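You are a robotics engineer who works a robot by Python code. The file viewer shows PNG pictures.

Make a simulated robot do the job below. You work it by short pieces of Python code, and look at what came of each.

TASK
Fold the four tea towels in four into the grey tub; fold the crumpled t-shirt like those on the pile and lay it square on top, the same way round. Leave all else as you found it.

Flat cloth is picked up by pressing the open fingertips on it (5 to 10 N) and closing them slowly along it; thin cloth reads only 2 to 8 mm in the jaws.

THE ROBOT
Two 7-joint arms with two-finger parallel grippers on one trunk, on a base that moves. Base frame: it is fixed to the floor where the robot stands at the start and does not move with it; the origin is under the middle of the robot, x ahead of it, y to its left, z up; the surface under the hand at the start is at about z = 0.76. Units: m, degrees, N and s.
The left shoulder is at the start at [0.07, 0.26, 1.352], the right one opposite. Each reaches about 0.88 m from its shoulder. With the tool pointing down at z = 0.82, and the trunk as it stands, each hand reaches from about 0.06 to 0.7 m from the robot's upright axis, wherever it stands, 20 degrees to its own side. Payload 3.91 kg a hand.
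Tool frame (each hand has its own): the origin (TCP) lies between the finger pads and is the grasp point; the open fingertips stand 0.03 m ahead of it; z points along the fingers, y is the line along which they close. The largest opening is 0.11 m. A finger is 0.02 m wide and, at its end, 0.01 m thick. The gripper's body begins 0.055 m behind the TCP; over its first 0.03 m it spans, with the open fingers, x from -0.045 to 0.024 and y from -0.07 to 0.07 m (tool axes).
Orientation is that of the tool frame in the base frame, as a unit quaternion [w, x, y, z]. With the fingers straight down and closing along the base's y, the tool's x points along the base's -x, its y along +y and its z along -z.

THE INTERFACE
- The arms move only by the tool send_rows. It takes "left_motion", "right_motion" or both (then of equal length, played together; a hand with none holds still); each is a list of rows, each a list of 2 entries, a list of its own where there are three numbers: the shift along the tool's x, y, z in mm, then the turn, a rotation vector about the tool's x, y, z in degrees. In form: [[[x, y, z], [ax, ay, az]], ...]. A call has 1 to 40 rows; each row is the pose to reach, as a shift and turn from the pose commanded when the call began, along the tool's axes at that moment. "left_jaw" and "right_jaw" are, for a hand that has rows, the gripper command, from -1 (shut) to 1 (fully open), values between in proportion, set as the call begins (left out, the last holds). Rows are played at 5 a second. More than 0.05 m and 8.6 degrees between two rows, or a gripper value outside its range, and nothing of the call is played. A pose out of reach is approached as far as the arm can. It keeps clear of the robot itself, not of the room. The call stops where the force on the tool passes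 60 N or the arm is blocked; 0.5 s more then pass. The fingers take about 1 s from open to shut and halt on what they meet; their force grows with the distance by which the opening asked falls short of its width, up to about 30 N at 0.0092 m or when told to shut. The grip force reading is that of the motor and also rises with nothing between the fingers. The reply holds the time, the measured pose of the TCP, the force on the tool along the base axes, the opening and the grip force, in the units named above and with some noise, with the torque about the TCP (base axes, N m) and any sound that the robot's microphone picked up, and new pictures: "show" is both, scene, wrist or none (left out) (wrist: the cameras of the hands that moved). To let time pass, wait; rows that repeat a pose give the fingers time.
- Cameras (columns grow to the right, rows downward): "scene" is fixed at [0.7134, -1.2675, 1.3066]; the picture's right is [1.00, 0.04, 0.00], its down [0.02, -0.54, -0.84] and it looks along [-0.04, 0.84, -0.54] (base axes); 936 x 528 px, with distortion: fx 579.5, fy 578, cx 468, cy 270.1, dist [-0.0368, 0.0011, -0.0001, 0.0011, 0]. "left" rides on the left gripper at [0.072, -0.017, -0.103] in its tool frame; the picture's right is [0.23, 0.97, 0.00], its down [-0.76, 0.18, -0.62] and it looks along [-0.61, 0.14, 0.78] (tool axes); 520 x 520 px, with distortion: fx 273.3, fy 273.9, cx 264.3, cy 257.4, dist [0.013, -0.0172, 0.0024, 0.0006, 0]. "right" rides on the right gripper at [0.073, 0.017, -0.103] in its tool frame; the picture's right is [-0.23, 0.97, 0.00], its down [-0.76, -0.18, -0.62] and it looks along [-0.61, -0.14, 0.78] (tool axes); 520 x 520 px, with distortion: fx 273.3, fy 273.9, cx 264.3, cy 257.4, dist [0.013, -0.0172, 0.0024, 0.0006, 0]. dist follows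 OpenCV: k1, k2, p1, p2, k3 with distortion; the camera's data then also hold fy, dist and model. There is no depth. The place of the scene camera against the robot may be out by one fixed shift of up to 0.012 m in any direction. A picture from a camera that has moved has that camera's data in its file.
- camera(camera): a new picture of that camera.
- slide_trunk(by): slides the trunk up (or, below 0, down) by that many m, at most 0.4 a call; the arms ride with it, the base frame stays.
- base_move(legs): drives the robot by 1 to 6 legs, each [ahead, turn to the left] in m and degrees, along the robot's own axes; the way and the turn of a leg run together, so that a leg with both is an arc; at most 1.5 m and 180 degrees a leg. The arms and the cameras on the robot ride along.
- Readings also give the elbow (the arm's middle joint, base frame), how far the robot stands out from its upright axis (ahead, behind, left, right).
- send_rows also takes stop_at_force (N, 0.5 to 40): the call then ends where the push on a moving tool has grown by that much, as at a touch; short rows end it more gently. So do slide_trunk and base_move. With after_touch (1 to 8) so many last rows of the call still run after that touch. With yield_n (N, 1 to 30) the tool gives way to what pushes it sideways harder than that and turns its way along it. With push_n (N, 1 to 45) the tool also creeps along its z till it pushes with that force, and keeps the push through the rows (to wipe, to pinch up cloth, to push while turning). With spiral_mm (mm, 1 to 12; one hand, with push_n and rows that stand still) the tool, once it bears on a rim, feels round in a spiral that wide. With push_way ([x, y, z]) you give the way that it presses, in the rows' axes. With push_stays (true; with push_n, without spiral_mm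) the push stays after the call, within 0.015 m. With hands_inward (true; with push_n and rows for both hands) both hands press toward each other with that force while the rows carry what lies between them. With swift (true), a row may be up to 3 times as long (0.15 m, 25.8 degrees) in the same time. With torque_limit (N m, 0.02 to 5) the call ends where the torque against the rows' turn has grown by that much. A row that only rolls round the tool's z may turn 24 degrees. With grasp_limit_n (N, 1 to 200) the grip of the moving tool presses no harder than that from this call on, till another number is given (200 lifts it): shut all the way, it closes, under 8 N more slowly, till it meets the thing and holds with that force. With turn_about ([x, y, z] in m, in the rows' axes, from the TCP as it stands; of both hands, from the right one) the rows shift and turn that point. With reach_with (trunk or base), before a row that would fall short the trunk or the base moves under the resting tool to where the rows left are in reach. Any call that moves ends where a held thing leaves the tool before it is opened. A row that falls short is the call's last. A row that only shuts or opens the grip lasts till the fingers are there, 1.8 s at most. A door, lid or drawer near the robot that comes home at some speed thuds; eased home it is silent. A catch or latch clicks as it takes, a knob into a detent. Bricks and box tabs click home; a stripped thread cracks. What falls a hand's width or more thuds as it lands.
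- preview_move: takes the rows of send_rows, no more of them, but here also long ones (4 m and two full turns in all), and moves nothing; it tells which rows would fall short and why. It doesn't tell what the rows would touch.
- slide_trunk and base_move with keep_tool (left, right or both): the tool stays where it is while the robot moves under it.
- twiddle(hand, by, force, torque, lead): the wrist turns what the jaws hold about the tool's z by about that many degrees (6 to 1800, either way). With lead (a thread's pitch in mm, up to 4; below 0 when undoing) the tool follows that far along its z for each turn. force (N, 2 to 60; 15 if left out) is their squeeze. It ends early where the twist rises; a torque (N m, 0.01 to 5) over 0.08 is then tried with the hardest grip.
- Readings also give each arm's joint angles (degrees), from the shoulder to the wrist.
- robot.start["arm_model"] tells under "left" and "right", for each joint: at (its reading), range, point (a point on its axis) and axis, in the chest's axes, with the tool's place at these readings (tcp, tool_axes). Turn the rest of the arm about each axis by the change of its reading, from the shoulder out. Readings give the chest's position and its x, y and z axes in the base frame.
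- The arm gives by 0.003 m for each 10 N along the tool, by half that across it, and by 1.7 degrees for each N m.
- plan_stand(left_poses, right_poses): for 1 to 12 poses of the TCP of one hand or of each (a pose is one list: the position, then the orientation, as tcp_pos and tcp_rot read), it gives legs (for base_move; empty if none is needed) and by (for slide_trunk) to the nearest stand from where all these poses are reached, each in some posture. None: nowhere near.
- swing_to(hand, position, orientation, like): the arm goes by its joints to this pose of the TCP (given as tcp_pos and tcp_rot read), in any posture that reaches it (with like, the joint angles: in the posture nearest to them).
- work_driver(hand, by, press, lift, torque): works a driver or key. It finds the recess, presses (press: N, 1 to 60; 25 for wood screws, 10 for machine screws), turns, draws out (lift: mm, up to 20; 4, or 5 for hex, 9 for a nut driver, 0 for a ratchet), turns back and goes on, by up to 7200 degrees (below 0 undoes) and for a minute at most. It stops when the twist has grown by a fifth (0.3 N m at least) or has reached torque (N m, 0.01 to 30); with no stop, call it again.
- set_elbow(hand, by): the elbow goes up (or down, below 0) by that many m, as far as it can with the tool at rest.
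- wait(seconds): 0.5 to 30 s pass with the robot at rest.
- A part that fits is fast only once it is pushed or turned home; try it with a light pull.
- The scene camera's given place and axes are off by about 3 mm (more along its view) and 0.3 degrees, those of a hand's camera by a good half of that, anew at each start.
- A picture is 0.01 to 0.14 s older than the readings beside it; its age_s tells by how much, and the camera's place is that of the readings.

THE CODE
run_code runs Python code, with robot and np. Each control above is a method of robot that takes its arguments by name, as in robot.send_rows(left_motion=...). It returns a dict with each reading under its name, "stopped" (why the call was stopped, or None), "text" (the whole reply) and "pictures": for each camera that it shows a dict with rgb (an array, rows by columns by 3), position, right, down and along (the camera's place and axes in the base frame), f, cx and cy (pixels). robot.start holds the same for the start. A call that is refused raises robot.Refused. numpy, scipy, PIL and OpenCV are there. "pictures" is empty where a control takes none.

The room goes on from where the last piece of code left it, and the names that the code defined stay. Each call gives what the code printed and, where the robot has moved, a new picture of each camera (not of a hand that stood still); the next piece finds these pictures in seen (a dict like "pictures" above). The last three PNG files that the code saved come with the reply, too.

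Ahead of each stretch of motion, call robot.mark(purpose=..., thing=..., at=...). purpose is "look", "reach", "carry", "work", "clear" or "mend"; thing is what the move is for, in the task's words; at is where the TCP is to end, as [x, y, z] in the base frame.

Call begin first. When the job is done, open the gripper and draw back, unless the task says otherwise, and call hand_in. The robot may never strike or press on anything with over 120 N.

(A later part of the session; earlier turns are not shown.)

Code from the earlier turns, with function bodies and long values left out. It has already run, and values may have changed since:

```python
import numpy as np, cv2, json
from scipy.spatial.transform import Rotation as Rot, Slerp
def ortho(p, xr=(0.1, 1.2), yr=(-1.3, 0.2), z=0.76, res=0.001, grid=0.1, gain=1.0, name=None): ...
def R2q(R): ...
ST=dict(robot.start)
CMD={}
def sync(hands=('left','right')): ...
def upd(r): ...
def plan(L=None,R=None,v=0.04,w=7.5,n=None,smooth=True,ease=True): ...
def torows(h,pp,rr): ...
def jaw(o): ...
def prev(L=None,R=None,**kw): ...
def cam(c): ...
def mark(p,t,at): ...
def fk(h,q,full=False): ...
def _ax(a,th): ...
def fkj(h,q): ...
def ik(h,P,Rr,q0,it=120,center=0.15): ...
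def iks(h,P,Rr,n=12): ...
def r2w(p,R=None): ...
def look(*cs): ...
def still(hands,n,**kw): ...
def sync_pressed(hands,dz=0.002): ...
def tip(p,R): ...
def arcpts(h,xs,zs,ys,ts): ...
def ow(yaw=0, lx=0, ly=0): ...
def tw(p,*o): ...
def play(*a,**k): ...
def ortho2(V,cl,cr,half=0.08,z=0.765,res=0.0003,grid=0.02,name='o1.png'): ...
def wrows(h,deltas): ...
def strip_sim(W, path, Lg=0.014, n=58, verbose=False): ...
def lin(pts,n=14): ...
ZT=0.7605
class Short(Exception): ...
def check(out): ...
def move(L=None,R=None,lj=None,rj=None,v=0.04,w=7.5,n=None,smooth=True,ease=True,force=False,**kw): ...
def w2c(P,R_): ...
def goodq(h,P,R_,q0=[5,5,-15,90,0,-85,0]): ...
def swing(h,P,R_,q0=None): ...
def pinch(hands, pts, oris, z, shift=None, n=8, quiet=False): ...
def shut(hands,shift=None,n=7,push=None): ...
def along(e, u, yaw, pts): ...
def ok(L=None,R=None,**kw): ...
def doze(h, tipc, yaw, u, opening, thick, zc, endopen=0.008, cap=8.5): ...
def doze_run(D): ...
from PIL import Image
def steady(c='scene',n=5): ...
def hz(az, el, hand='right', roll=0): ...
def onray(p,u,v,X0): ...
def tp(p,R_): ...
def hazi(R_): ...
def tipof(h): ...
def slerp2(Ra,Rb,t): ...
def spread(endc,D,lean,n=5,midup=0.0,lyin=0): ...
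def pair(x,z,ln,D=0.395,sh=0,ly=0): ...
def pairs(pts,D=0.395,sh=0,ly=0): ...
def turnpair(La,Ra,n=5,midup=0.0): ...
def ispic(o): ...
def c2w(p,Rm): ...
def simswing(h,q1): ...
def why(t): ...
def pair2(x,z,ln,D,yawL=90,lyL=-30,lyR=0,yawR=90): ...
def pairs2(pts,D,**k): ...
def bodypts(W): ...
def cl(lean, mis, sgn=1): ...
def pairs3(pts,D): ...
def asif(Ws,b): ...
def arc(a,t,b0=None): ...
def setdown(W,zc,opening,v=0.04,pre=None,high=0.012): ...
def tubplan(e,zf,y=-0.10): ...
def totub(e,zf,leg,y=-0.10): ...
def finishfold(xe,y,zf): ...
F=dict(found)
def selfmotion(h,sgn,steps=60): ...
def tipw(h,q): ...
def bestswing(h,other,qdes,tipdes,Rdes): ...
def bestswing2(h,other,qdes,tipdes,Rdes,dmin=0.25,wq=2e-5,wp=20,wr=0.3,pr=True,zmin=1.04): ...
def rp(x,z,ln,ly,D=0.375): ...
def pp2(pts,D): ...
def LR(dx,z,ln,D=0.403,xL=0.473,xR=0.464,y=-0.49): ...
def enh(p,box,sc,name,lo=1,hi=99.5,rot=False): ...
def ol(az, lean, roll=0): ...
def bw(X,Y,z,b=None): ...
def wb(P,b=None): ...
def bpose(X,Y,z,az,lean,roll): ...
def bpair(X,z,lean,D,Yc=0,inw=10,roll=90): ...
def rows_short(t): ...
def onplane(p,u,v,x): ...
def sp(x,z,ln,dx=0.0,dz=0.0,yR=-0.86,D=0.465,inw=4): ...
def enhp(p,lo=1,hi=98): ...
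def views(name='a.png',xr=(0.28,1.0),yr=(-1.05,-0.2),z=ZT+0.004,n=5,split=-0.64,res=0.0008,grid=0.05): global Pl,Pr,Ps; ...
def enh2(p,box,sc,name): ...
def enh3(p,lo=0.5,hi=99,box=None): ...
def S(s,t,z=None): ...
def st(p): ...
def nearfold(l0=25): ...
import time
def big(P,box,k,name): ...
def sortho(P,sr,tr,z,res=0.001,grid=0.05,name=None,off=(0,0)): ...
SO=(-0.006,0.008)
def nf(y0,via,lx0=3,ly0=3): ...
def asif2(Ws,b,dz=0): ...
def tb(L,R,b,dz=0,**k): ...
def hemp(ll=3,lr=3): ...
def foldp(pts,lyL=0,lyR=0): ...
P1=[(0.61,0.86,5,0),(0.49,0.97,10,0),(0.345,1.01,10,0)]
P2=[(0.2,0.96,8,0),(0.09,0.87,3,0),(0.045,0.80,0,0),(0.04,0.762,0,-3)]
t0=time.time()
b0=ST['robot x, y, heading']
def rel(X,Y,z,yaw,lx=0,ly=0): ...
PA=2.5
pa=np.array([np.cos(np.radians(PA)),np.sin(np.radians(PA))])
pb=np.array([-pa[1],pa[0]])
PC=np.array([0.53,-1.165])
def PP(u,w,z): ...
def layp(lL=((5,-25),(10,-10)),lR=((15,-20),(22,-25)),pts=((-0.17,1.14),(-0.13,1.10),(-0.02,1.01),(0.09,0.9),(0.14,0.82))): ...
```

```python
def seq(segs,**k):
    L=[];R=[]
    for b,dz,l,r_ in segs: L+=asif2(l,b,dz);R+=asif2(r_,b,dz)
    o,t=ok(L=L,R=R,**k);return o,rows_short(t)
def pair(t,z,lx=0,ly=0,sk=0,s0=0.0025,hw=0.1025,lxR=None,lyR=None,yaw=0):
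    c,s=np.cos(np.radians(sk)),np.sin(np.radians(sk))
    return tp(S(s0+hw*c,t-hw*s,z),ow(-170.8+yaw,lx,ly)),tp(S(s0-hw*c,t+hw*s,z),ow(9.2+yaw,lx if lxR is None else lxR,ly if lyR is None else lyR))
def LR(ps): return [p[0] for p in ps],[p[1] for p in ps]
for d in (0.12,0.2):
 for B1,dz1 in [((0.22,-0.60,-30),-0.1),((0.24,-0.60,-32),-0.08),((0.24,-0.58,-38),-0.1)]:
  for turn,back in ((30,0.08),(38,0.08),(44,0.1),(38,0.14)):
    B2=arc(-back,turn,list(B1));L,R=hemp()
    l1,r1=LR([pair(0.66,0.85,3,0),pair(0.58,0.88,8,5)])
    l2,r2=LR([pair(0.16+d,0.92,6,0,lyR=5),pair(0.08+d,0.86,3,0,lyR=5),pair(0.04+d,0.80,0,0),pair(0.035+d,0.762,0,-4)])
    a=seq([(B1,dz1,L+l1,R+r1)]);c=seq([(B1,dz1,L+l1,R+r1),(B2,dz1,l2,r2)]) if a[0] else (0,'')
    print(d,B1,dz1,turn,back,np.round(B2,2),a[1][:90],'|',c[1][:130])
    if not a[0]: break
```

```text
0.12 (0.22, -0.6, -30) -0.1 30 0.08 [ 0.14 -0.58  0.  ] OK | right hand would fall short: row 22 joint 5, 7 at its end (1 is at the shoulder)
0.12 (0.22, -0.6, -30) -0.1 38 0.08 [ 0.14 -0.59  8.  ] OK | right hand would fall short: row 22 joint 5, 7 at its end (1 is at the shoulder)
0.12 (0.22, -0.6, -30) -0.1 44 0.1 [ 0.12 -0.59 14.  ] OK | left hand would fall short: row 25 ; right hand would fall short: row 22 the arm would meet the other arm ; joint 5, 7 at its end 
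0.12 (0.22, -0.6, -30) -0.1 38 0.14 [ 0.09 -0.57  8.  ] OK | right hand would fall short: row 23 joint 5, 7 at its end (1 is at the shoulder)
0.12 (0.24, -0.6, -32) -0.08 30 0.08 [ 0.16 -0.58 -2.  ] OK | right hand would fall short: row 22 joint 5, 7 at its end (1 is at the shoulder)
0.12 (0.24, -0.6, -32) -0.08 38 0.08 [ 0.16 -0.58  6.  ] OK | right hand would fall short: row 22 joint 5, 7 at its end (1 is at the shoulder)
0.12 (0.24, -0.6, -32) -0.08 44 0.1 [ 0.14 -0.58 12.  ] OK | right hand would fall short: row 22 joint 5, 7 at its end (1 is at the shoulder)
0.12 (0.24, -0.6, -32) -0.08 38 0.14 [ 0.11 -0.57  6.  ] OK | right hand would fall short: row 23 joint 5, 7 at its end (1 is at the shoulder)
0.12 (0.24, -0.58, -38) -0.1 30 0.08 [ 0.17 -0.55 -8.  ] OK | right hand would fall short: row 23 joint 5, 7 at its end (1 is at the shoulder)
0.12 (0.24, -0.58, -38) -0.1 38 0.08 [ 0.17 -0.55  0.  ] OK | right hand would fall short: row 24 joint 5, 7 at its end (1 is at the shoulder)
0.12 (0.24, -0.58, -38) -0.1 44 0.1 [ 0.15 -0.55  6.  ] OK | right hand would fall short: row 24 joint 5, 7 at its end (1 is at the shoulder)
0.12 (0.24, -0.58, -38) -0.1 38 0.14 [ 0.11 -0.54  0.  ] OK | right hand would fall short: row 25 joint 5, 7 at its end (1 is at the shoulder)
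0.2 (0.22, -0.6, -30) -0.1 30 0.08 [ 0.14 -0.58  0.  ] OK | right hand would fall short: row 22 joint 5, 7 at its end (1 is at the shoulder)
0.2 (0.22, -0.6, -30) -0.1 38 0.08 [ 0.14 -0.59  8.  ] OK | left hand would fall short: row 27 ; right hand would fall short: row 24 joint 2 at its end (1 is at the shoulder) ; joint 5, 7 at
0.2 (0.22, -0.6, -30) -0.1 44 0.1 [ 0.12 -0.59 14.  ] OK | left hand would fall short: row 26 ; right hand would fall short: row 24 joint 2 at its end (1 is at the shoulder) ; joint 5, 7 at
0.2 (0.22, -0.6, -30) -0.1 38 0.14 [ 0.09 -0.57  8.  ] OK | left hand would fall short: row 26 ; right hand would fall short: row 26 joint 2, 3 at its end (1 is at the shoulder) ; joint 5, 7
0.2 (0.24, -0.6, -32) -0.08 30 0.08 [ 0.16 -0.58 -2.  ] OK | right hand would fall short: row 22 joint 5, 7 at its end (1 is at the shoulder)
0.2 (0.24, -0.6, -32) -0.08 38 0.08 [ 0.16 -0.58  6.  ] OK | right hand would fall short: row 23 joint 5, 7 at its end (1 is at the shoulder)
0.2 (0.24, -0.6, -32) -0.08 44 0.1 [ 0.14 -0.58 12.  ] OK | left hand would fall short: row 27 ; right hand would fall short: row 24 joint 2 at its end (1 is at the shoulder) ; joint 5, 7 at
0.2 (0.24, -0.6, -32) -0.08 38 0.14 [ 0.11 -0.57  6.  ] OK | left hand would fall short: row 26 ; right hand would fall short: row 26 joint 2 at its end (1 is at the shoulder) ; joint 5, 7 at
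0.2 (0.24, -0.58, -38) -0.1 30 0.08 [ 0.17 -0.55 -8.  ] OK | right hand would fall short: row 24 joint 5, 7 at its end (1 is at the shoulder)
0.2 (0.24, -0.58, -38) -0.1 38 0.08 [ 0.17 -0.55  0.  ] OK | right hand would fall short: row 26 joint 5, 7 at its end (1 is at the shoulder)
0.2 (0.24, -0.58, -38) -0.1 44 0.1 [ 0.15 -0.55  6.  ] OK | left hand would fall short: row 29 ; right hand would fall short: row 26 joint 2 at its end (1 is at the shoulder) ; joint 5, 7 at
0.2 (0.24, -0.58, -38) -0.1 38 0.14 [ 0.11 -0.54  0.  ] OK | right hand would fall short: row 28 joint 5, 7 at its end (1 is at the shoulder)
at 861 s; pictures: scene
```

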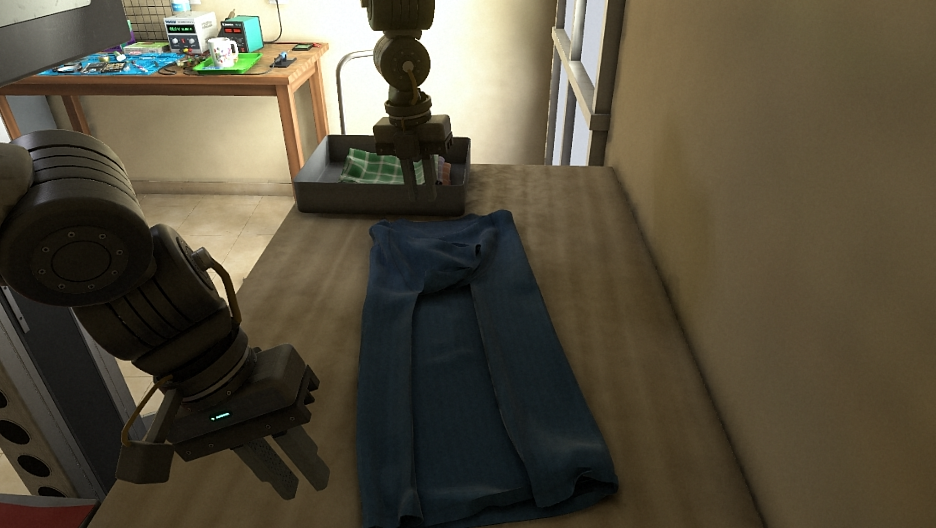

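```python
def pair(t,z,lx=0,ly=0,sk=0,s0=0.0025,hw=0.1025,lxR=None,lyR=None,yL=0,yR=0):
    c,s=np.cos(np.radians(sk)),np.sin(np.radians(sk))
    return tp(S(s0+hw*c,t-hw*s,z),ow(-170.8+yL,lx,ly)),tp(S(s0-hw*c,t+hw*s,z),ow(9.2+yR,lx if lxR is None else lxR,ly if lyR is None else lyR))
for d in (0.1,0.15,0.2):
 for B1,dz1 in [((0.24,-0.60,-32),-0.08),((0.24,-0.58,-38),-0.1)]:
  for turn,back in ((26,0.14),(32,0.14),(38,0.14),(44,0.14),(32,0.2),(38,0.2)):
    B2=arc(-back,turn,list(B1));L,R=hemp()
    l1,r1=LR([pair(0.66,0.85,3,0),pair(0.58,0.88,8,5)])
    l2,r2=LR([pair(0.16+d,0.92,6,0,lyR=5,yR=30),pair(0.08+d,0.86,3,0,lyR=5,yR=35),pair(0.04+d,0.80,0,0,yR=40),pair(0.035+d,0.762,0,-4,yR=40)])
    c=seq([(B1,dz1,L+l1,R+r1),(B2,dz1,l2,r2)])
    print(d,B1,dz1,turn,back,np.round(B2,2),c[1][:150])
```

```text
0.1 (0.24, -0.6, -32) -0.08 26 0.14 [ 0.11 -0.55 -6.  ] right hand would fall short: row 27 joint 2, 5 at its end (1 is at the shoulder)
0.1 (0.24, -0.6, -32) -0.08 32 0.14 [ 0.11 -0.56  0.  ] right hand would fall short: row 29 joint 2, 5 at its end (1 is at the shoulder)
0.1 (0.24, -0.6, -32) -0.08 38 0.14 [ 0.11 -0.57  6.  ] right hand would fall short: row 30 joint 2, 5 at its end (1 is at the shoulder)
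0.1 (0.24, -0.6, -32) -0.08 44 0.14 [ 0.11 -0.58 12.  ] right hand would fall short: row 29 the arm would meet the other arm
0.1 (0.24, -0.6, -32) -0.08 32 0.2 [ 0.05 -0.55  0.  ] right hand would fall short: row 29 joint 2, 5 at its end (1 is at the shoulder)
0.1 (0.24, -0.6, -32) -0.08 38 0.2 [ 0.05 -0.56  6.  ] left hand would fall short: row 24 ; right hand would fall short: row 24 joint 3 at its end (1 is at the shoulder) ; the arm would meet the other arm
0.1 (0.24, -0.58, -38) -0.1 26 0.14 [  0.11  -0.52 -12.  ] right hand would fall short: row 28 joint 2, 5 at its end (1 is at the shoulder)
0.1 (0.24, -0.58, -38) -0.1 32 0.14 [ 0.11 -0.53 -6.  ] right hand would fall short: row 30 joint 2, 5 at its end (1 is at the shoulder)
0.1 (0.24, -0.58, -38) -0.1 38 0.14 [ 0.11 -0.54  0.  ] right hand would fall short: row 32 joint 2, 5 at its end (1 is at the shoulder)
0.1 (0.24, -0.58, -38) -0.1 44 0.14 [ 0.11 -0.54  6.  ] OK
0.1 (0.24, -0.58, -38) -0.1 32 0.2 [ 0.06 -0.51 -6.  ] right hand would fall short: row 30 joint 2, 5 at its end (1 is at the shoulder)
0.1 (0.24, -0.58, -38) -0.1 38 0.2 [ 0.05 -0.52  0.  ] left hand would fall short: row 31 ; right hand would fall short: row 31 the arm would meet the other arm ; the arm would meet the other arm
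0.15 (0.24, -0.6, -32) -0.08 26 0.14 [ 0.11 -0.55 -6.  ] right hand would fall short: row 28 joint 2, 5 at its end (1 is at the shoulder)
0.15 (0.24, -0.6, -32) -0.08 32 0.14 [ 0.11 -0.56  0.  ] right hand would fall short: row 31 the arm would meet the robot's body
0.15 (0.24, -0.6, -32) -0.08 38 0.14 [ 0.11 -0.57  6.  ] OK
0.15 (0.24, -0.6, -32) -0.08 44 0.14 [ 0.11 -0.58 12.  ] left hand would fall short: row 26 ; right hand would fall short: row 31 joint 2 at its end (1 is at the shoulder) ; the arm would meet the other arm
0.15 (0.24, -0.6, -32) -0.08 32 0.2 [ 0.05 -0.55  0.  ] left hand would fall short: row 25 ; right hand would fall short: row 27 joint 3 at its end (1 is at the shoulder) ; the arm would meet the other arm
0.15 (0.24, -0.6, -32) -0.08 38 0.2 [ 0.05 -0.56  6.  ] left hand would fall short: row 26 ; right hand would fall short: row 29 joint 2, 3 at its end (1 is at the shoulder) ; the arm would meet the other a
0.15 (0.24, -0.58, -38) -0.1 26 0.14 [  0.11  -0.52 -12.  ] right hand would fall short: row 29 joint 2, 5 at its end (1 is at the shoulder)
0.15 (0.24, -0.58, -38) -0.1 32 0.14 [ 0.11 -0.53 -6.  ] right hand would fall short: row 32 joint 2, 5 at its end (1 is at the shoulder)
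0.15 (0.24, -0.58, -38) -0.1 38 0.14 [ 0.11 -0.54  0.  ] OK
0.15 (0.24, -0.58, -38) -0.1 44 0.14 [ 0.11 -0.54  6.  ] left hand would fall short: row 29 joint 2, 3 at its end (1 is at the shoulder)
0.15 (0.24, -0.58, -38) -0.1 32 0.2 [ 0.06 -0.51 -6.  ] right hand would fall short: row 34 joint 2, 5 at its end (1 is at the shoulder)
0.15 (0.24, -0.58, -38) -0.1 38 0.2 [ 0.05 -0.52  0.  ] left hand would fall short: row 28 ; right hand would fall short: row 30 joint 2, 3 at its end (1 is at the shoulder) ; the arm would meet the other a
0.2 (0.24, -0.6, -32) -0.08 26 0.14 [ 0.11 -0.55 -6.  ] OK
0.2 (0.24, -0.6, -32) -0.08 32 0.14 [ 0.11 -0.56  0.  ] OK
0.2 (0.24, -0.6, -32) -0.08 38 0.14 [ 0.11 -0.57  6.  ] left hand would fall short: row 26 ; right hand would fall short: row 33 joint 2 at its end (1 is at the shoulder) ; the arm would meet the other arm
0.2 (0.24, -0.6, -32) -0.08 44 0.14 [ 0.11 -0.58 12.  ] left hand would fall short: row 27 joint 2 at its end (1 is at the shoulder)
0.2 (0.24, -0.6, -32) -0.08 32 0.2 [ 0.05 -0.55  0.  ] left hand would fall short: row 26 ; right hand would fall short: row 30 joint 2, 3 at its end (1 is at the shoulder) ; the arm would meet the other a
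0.2 (0.24, -0.6, -32) -0.08 38 0.2 [ 0.05 -0.56  6.  ] left hand would fall short: row 26 ; right hand would fall short: row 31 joint 2, 3 at its end (1 is at the shoulder) ; the arm would meet the other a
0.2 (0.24, -0.58, -38) -0.1 26 0.14 [  0.11  -0.52 -12.  ] OK
0.2 (0.24, -0.58, -38) -0.1 32 0.14 [ 0.11 -0.53 -6.  ] OK
0.2 (0.24, -0.58, -38) -0.1 38 0.14 [ 0.11 -0.54  0.  ] OK
0.2 (0.24, -0.58, -38) -0.1 44 0.14 [ 0.11 -0.54  6.  ] left hand would fall short: row 29 ; right hand would fall short: row 36 joint 2 at its end (1 is at the shoulder) ; the arm would meet the other arm
0.2 (0.24, -0.58, -38) -0.1 32 0.2 [ 0.06 -0.51 -6.  ] left hand would fall short: row 27 ; right hand would fall short: row 34 joint 3 at its end (1 is at the shoulder) ; the arm would meet the other arm
0.2 (0.24, -0.58, -38) -0.1 38 0.2 [ 0.05 -0.52  0.  ] left hand would fall short: row 28 ; right hand would fall short: row 33 joint 2, 3 at its end (1 is at the shoulder) ; the arm would meet the other a
at 861 s; pictures: scene
```

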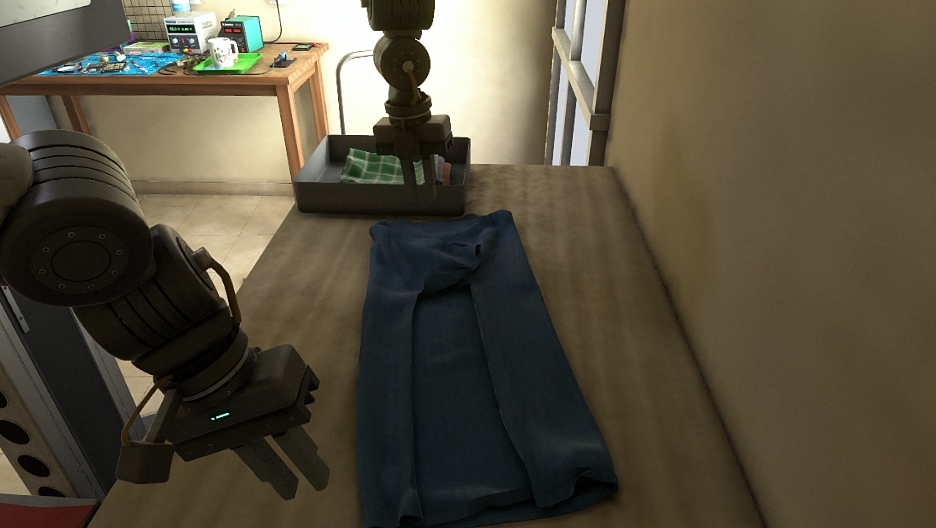

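```python
legs=[[0.115,-1.5],[0.119,-31.7]]
B1=arc(*legs[1],arc(*legs[0]));print(np.round(B1,3))
Lw=[tp(S(0.10,0.645,0.955),ow(-170.8,5,0))];Rw=[tp(S(-0.10,0.655,0.955),ow(5,3,0))]
L=asif(Lw,B1);R=asif(Rw,B1)
Rv=[tp([0.54,-0.80,0.93],slerp2(CMD['right'][1],R[0][1],0.5))];Lv=[tp((tipof('left')+L[0][0]+L[0][1].apply([0,0,.03]))/2,slerp2(CMD['left'][1],L[0][1],0.5))]
Lh,Rh=hemp();o,t=ok(L=Lv+L+asif2(Lh[1:],B1,-0.1),R=Rv+R+asif2(Rh[1:],B1,-0.1));print(rows_short(t),L[0][0],R[0][0])
if o:
    mark('reach','t-shirt hem',Lw[0][0]-[0,0,0.1])
    move(L=Lv+L,R=Rv+R,lj=0.045,rj=0.035,quiet=True)
    r=upd(robot.base_move(legs=legs));print(r['stopped'],r['robot x, y, heading']);sync()
    if not r['stopped']:
        r=upd(robot.slide_trunk(by=-0.1));sync();print(r['stopped'],r['chest position'],st(tipof('left')),st(tipof('right')),tipof('left')[2],r['left_joint angles'],r['right_joint angles'])
Pl=steady('left',5);Pr=steady('right',5)
a=sortho(enh3(Pl),(0.0,0.2),(0.54,0.74),ZT+0.006,res=0.0003,grid=0.02);b=sortho(enh3(Pr),(-0.2,0.0),(0.54,0.74),ZT+0.006,res=0.0003,grid=0.02)
Image.fromarray(np.hstack([a[:666,:666],b[:666,:666]])).save('a.png')
```

```text
[  0.237  -0.586 -38.   ]
OK [ 0.6522269  -0.44534451  0.98488584] [ 0.51215293 -0.58701756  0.98495889]
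None [0.2418, -0.5881, -38.4]
None [0.2426, -0.5881, 1.207] [0.101 0.645] [-0.1    0.655] 0.8567176528231778 [95.4, 8.5, -116.2, 69.2, -68.6, 8.8, 19.4] [94.6, 1.4, -109.1, 92.1, -69.2, 1.6, 137.4]
at 869 s; pictures: scene, right, left, a.png
```

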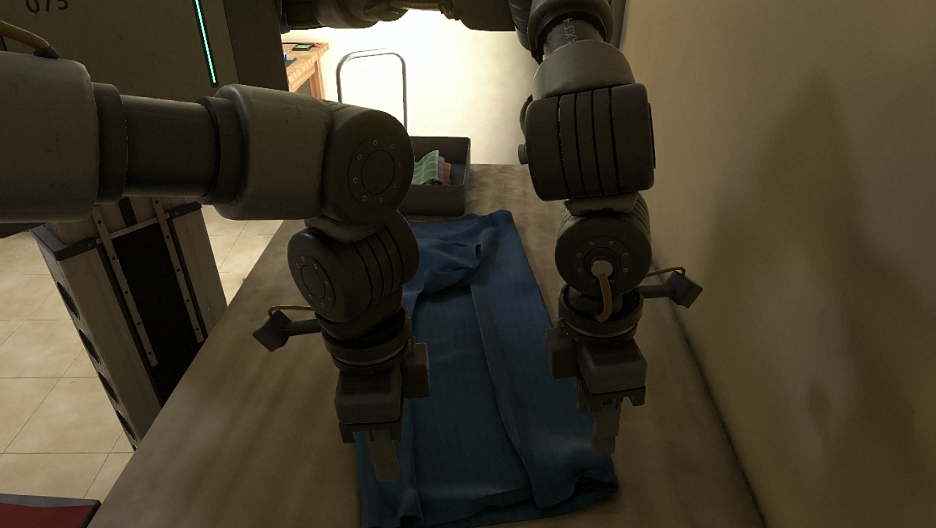

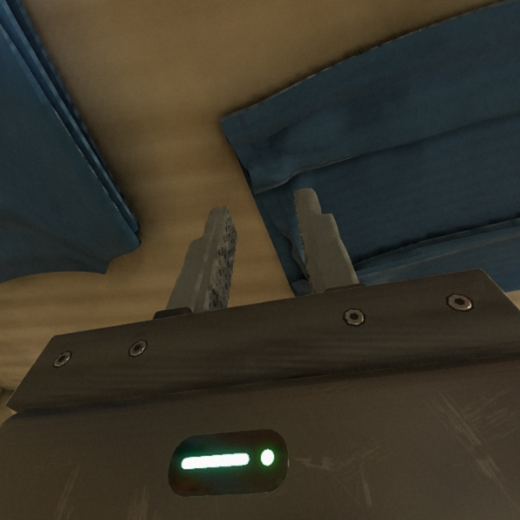

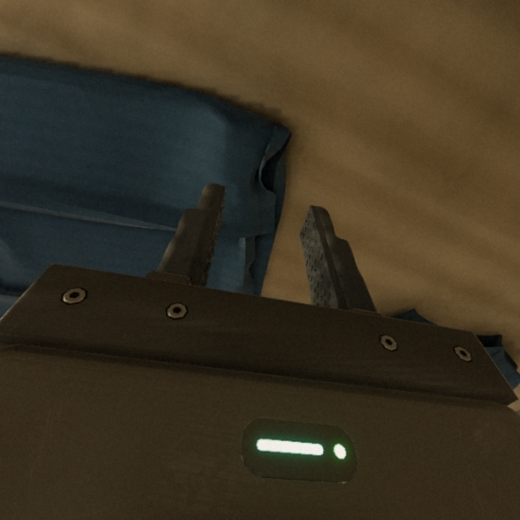

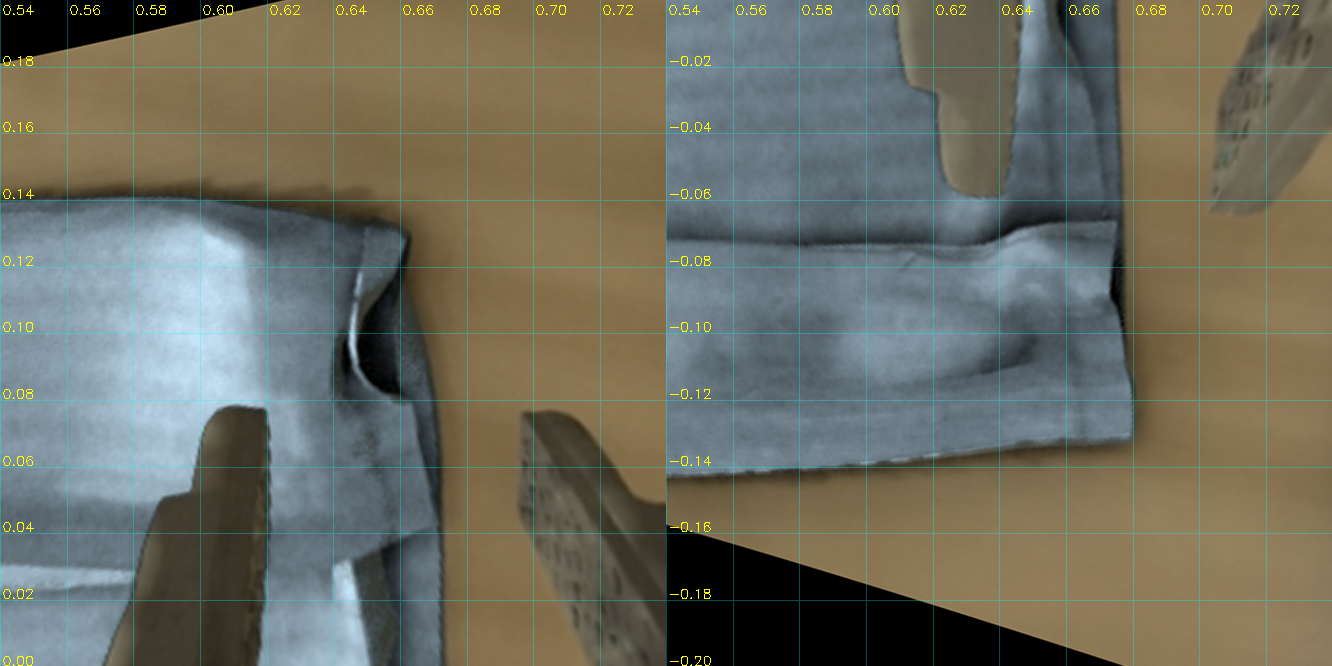

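```python
def uu(az): return np.array([np.cos(np.radians(az)),np.sin(np.radians(az))])
yL,yR=-161,4;uL,uR=uu(yL+270),uu(yR+90)
cL=S(0.116,0.648);cR=S(-0.113,0.668)
def setdown2(W,zc,v=0.04,pre=None,high=0.016,go=True):
    P={}
    for h,(c,yaw,u,th,op) in W.items():
        l=np.degrees(np.arctan(th/(op+0.01)));R_=ow(yaw,l*u[0],l*u[1]);P[h]=(tip([c[0],c[1],0],R_),R_)
    A={h:(pre.get(h,[]) if pre else [])+[([p[0],p[1],zc[h]+high+0.004],R_)] for h,(p,R_) in P.items()}
    B={h:[([p[0],p[1],zc[h]+0.004],R_),([p[0],p[1],zc[h]],R_)] for h,(p,R_) in P.items()}
    o,t=ok(L=A['left']+B['left'] if 'left' in A else None,R=A['right']+B['right'] if 'right' in A else None);print(rows_short(t))
    if not(o and go): return None
    move(L=A.get('left'),R=A.get('right'),lj=W['left'][4] if 'left' in W else None,rj=W['right'][4] if 'right' in W else None,v=v,quiet=True)
    f0={h:(np.array(ST[h+'_contact_force']),np.array(ST[h+'_wrist_torque'])) for h in W}
    r=move(L=B.get('left'),R=B.get('right'),v=0.008,hold=1,quiet=True,force=True);out={}
    for h,(c,yaw,u,th,op) in W.items():
        f=np.array(r[h+'_contact_force'])-f0[h][0];t=np.array(r[h+'_wrist_torque'])-f0[h][1]
        rx=(-0.03*f[0]-t[1])/max(f[2],.5);ry=(t[0]-0.03*f[1])/max(f[2],.5);out[h]=(f[2],rx*u[0]+ry*u[1])
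        print('  down',h,'z',r[h+'_tcp_pos'][2],'Fz %.1f'%f[2],'cop toward inner %.3f'%out[h][1])
    return out
mark('reach','t-shirt hem',[*cL,0.79])
out=setdown2({'left':(cL,yL,uL,0.006,0.04),'right':(cR,yR,uR,0.005,0.03)},{'left':0.7908,'right':0.7905})
Pl=steady('left',3);Pr=steady('right',3)
Image.fromarray(np.hstack([enh3(Pl)['rgb'][80:320,130:400],enh3(Pr)['rgb'][80:320,130:400]])).resize((1620,720),Image.LANCZOS).save('a.png')
```

```text
OK
  down left z 0.7945 Fz 6.7 cop toward inner 0.028
  down right z 0.7928 Fz 7.3 cop toward inner -0.008
at 871 s; pictures: scene, right, left, a.png
```

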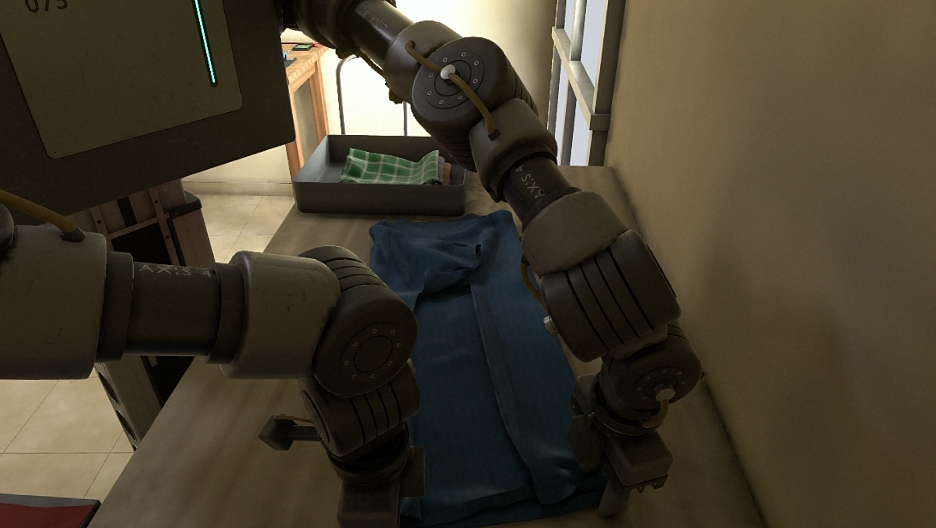

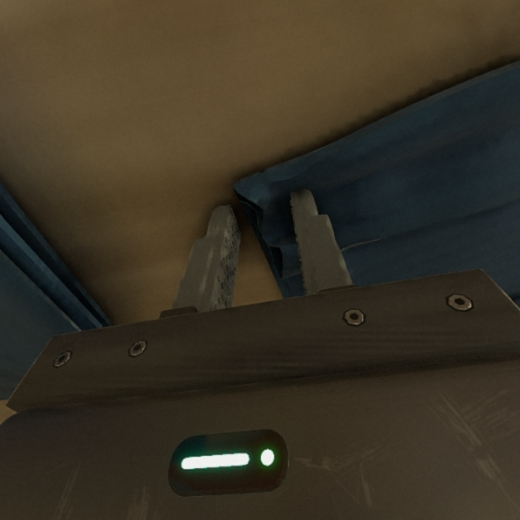

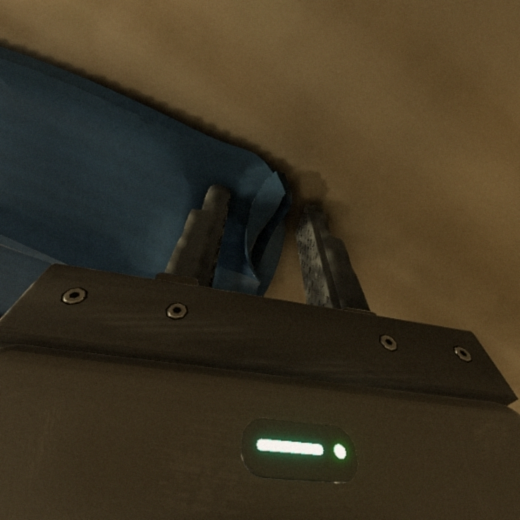

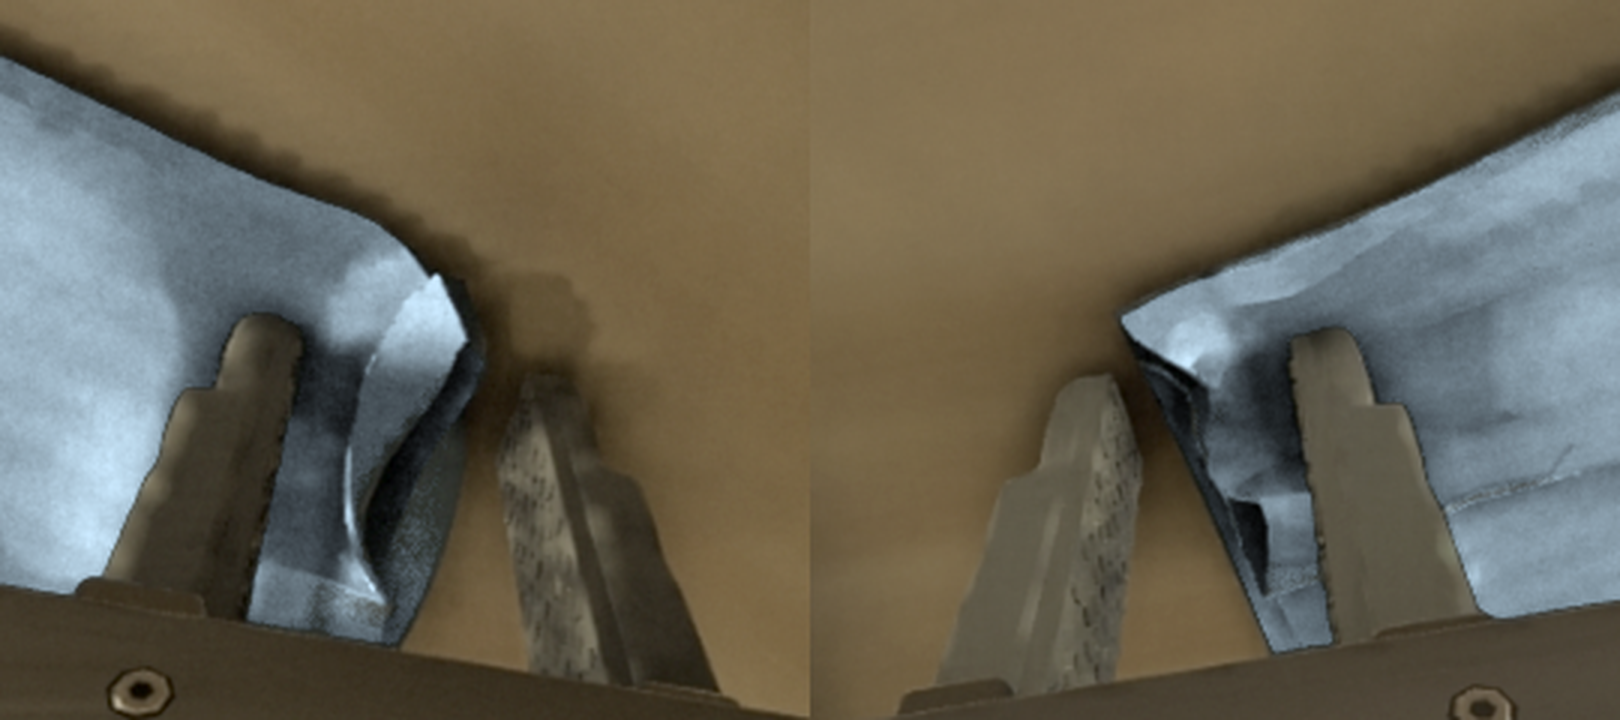

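```python
for cap in (12,10.5,9,8.5):
    D={'left':doze('left',cL,yL,uL,0.04,0.008,0.7898,endopen=0.007,cap=cap),'right':doze('right',cR,yR,uR,0.03,0.005,0.7903,endopen=0.006,cap=cap)}
    n=max(len(v[0]) for v in D.values())
    for h,(pp,rr) in list(D.items()):
        idx=np.minimum(np.arange(n),len(pp)-1);D[h]=(pp[idx],rr[idx])
    t=check(D);print(cap,rows_short(t))
    if 'every row' in t: break
mark('work','t-shirt hem',[*cL,0.79])
doze_run(D)
print(st(tipof('left')),st(tipof('right')))
sL,tL=st(tipof('left'));sR,tR=st(tipof('right'))
L=[tp(S(sL,tL,0.785),ow(yL,0,6)),tp(S(sL+0.003,tL+0.002,0.83),ow(-166,3,-2))]
R=[tp(S(sR,tR,0.785),ow(yR,0,6)),tp(S(sR-0.002,tR+0.002,0.83),ow(8,2,-2))]
r=move(L=L,R=R,lj=0,rj=0,v=0.02,quiet=True,grasp_limit_n=200);print(r['left_opening'],r['right_opening'],r['left_contact_force'],r['right_contact_force'])
Pl=steady('left',3);Pr=steady('right',3);Ps=steady('scene',3)
Image.fromarray(np.hstack([enh3(Pl)['rgb'][80:320,130:400],enh3(Pr)['rgb'][80:320,130:400]])).resize((1620,720),Image.LANCZOS).save('a.png');big(Ps,(330,400,680,528),4,'b.png')
```

```text
12 left hand would fall short: row 4 joint 3 at its end (1 is at the shoulder)
10.5 OK
  shut {'left': (0.0065, 8.6, 9.2), 'right': (0.0042, 29.8, 6.9)}
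[0.113 0.632] [-0.112  0.656]
0.0038 0.0042 [0.0, 0.9, -1.0] [0.5, 1.0, 0.4]
at 876 s; pictures: scene, right, left, a.png, b.png
```

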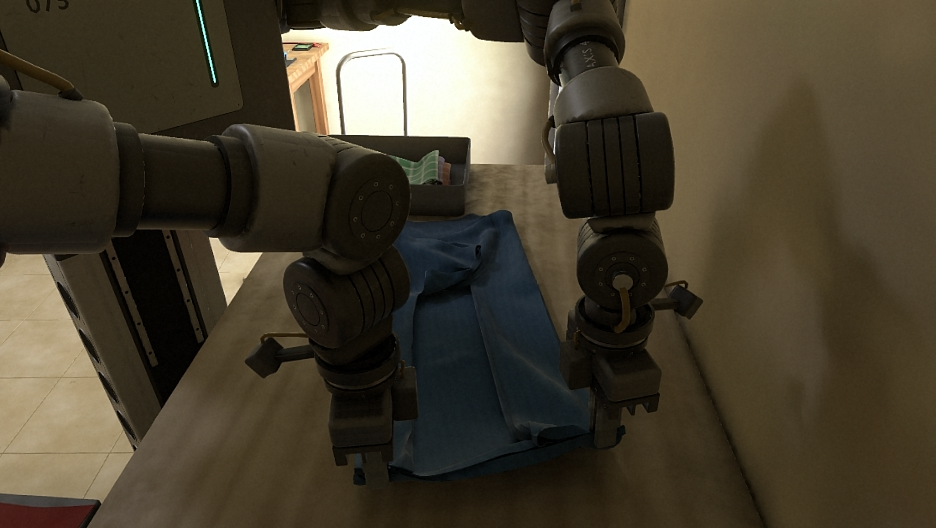

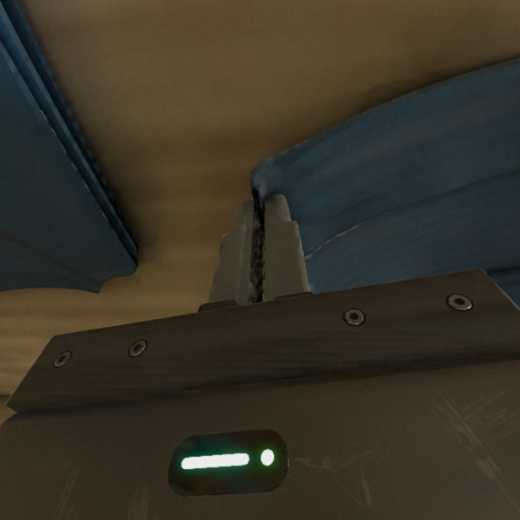

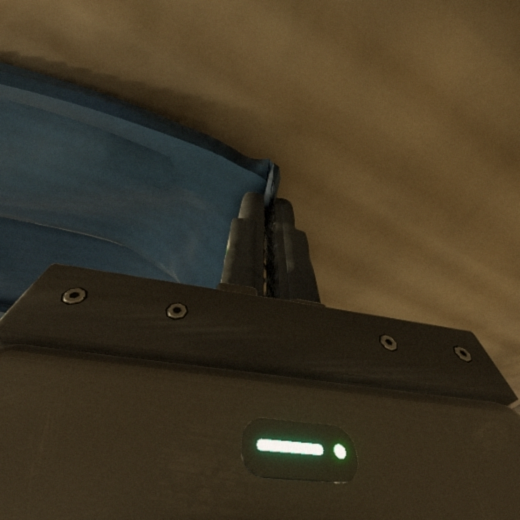

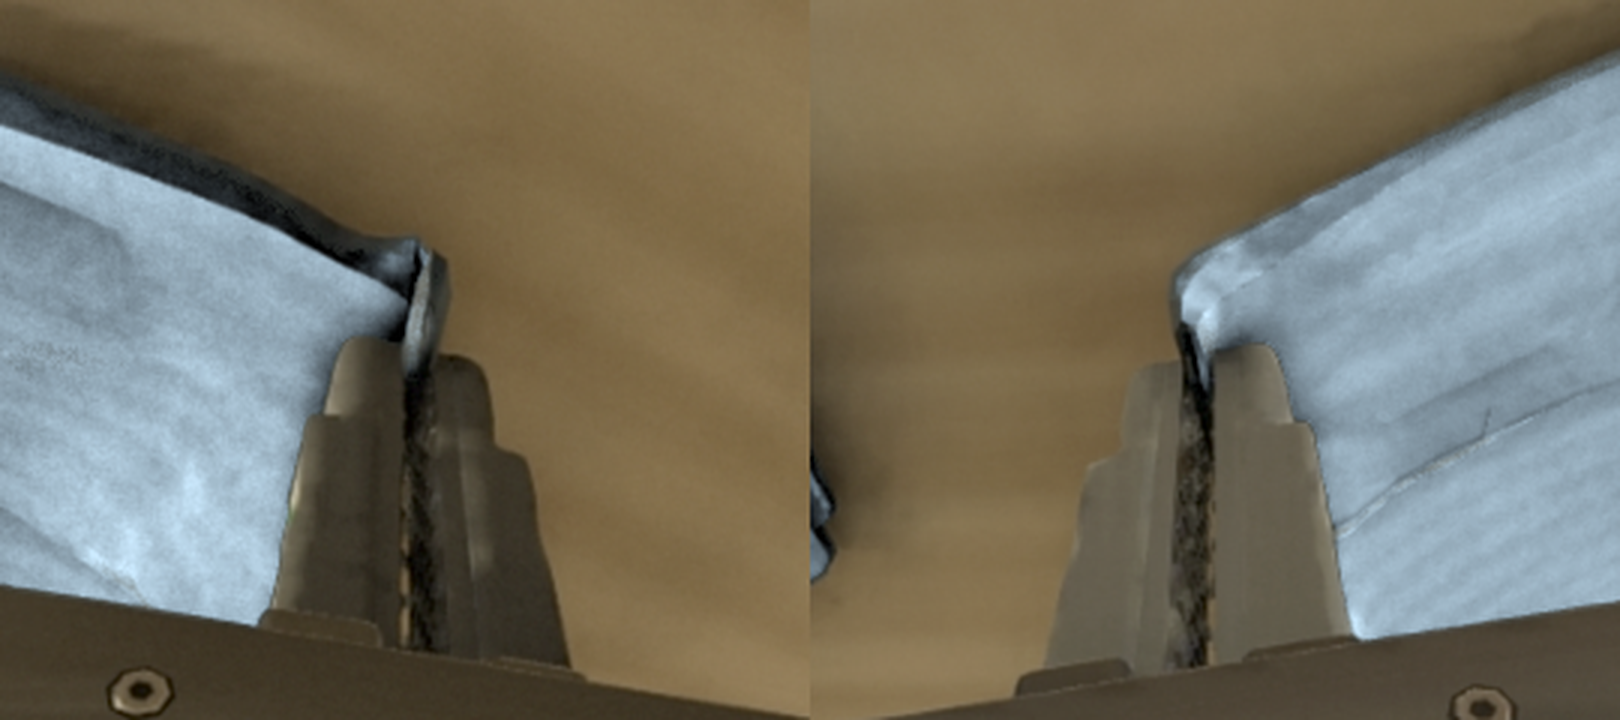

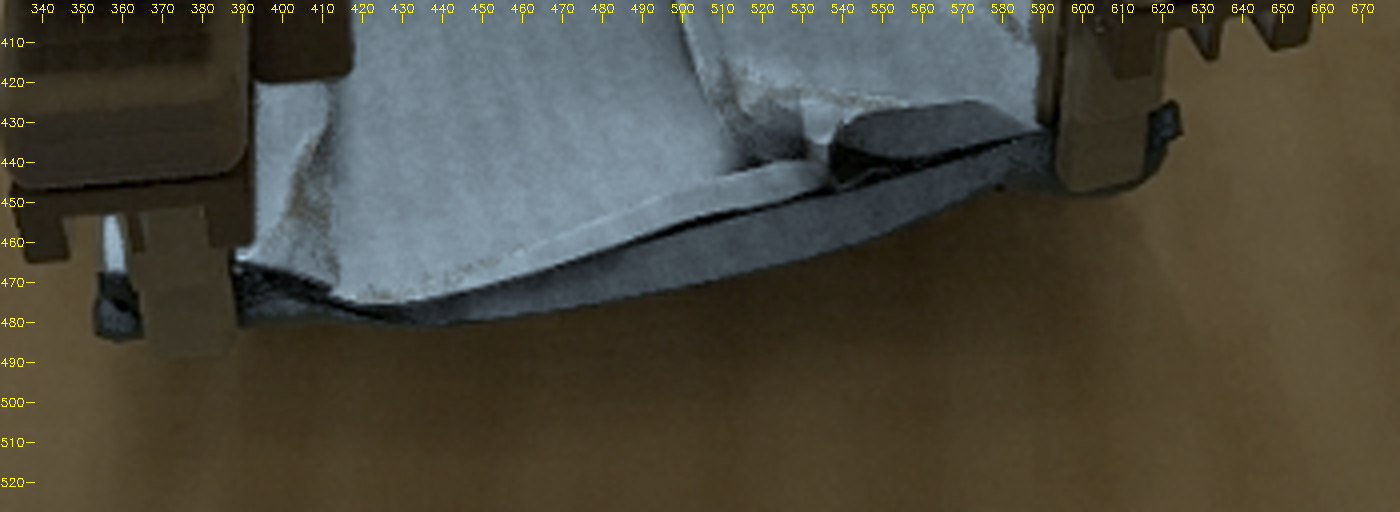

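```python
def hemw(t,z,lx=3,ly=0,sk=0,s0=0.001,lxR=None,lyR=None,yL=4,yR=0,hw=0.115):
    # t is the right hand's; the left one holds 0.024 farther in
    c,s=np.cos(np.radians(sk)),np.sin(np.radians(sk))
    return (tp(S(s0+hw*c,t-0.012-hw*s,z),ow(-170.8+yL,lx,ly)),tp(S(s0-hw*c,t+0.012+hw*s,z),ow(9.2+yR,lx if lxR is None else lxR,ly if lyR is None else lyR)))
L,R=LR([hemw(0.69,0.86,6,-10),hemw(0.735,0.89,8,-16)])
o,t=ok(L=L,R=R);print(rows_short(t))
mark('work','t-shirt',L[-1][0]+[0,0,0.15])
if o:
    r=move(L=L,R=R,lj=0,rj=0,v=0.025,quiet=True)
    r=upd(robot.slide_trunk(by=0.15));sync();print(r['stopped'],r['chest position'],r['left_opening'],r['right_opening'],r['left_contact_force'],r['right_contact_force'],tipof('left'))
Ps=steady('scene',4);sortho(enh3(Ps),(-0.3,0.2),(-0.06,0.74),ZT+0.004,res=0.0007,name='c.png',off=SO);
```

```text
OK
None [0.2436, -0.5888, 1.3552] 0.0038 0.0042 [0.4, 0.4, -0.8] [0.6, 0.6, -0.3] [ 0.84955623 -0.9390865   1.03782504]
at 881 s; pictures: scene, right, left, c.png
```

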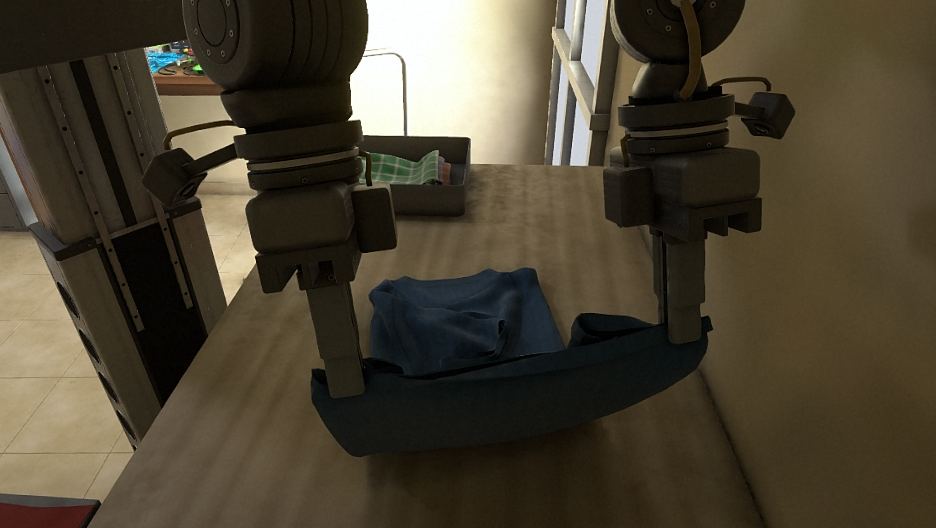

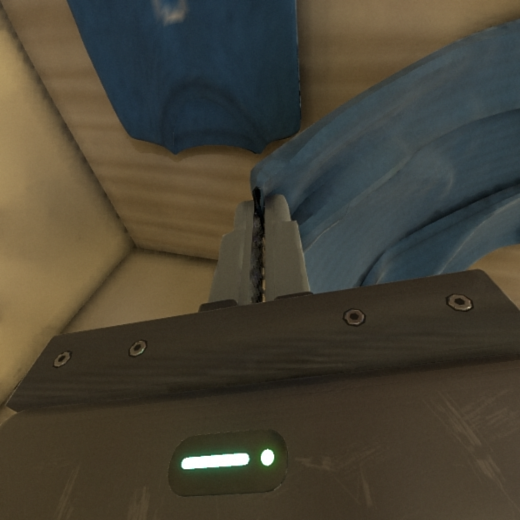

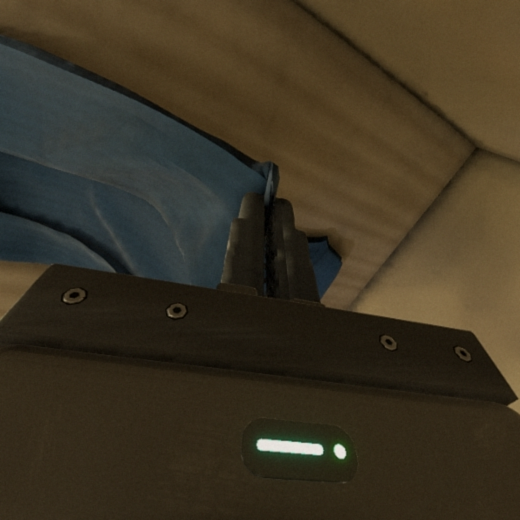

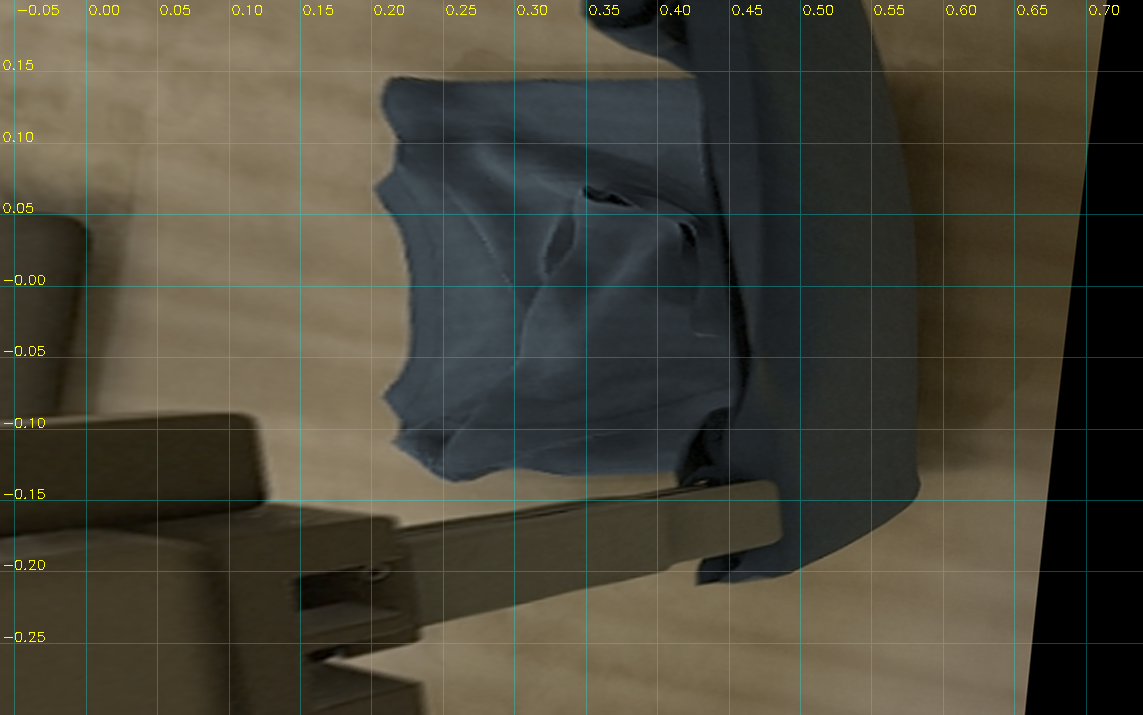

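```python
PilePic=steady('right',8);F['pile.right']=PilePic
ortho(enh3(PilePic),(0.3,0.8),(-1.4,-0.95),z=0.79,res=0.0006,grid=0.05,name='a.png')
def ride(P,b0_,b1_):
    return bw(*wb(P,b0_),b1_)
B1=list(ST['robot x, y, heading']);d=0.215
for back,turn in ((0.14,22),(0.14,26),(0.14,30),(0.12,26)):
  for t1,s0 in ((0.60,0.01),):
    sk=-turn/2;pl,pr=hemw(t1,0.89,6,0,sk=sk,s0=s0,yL=4+sk,yR=0)
    a,b=[p[0]+p[1].apply([0,0,.03]) for p in (pl,pr)]
    print(back,turn,[ (st(ride(a,B1,arc(-back*f,turn*f,B1))),st(ride(b,B1,arc(-back*f,turn*f,B1)))) for f in (0,.5,1)])
    B2=arc(-back,turn,B1)
    l2,r2=LR([hemw(0.315,0.865,4,0,yR=28),hemw(0.275,0.82,2,0,yR=35),hemw(0.265,0.79,0,0,yR=38),hemw(0.245,0.762,0,-5,yR=38)])
    print('   ',np.round(B2,3),seq([(B1,-0.15,[pl],[pr]),(B2,-0.15,l2,r2)]))
```

```text
0.14 22 [(array([0.123, 0.61 ]), array([-0.103,  0.59 ])), (array([0.124, 0.452]), array([-0.102,  0.476])), (array([0.095, 0.297]), array([-0.122,  0.363]))]
    [  0.118  -0.524 -16.4  ] (False, 'right hand would fall short: row 10 joint 2, 5 at its end (1 is at the shoulder)')
0.14 26 [(array([0.122, 0.614]), array([-0.102,  0.586])), (array([0.13 , 0.436]), array([-0.094,  0.459])), (array([0.099, 0.26 ]), array([-0.115,  0.334]))]
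    [  0.116  -0.529 -12.4  ] (True, 'OK')
0.14 30 [(array([0.121, 0.618]), array([-0.101,  0.582])), (array([0.136, 0.419]), array([-0.087,  0.443])), (array([0.1  , 0.224]), array([-0.11 ,  0.304]))]
    [ 0.115 -0.533 -8.4  ] (True, 'OK')
0.12 26 [(array([0.122, 0.614]), array([-0.102,  0.586])), (array([0.138, 0.442]), array([-0.087,  0.466])), (array([0.115, 0.272]), array([-0.099,  0.345]))]
    [  0.134  -0.537 -12.4  ] (True, 'OK')
at 881 s; pictures: scene, a.png
```

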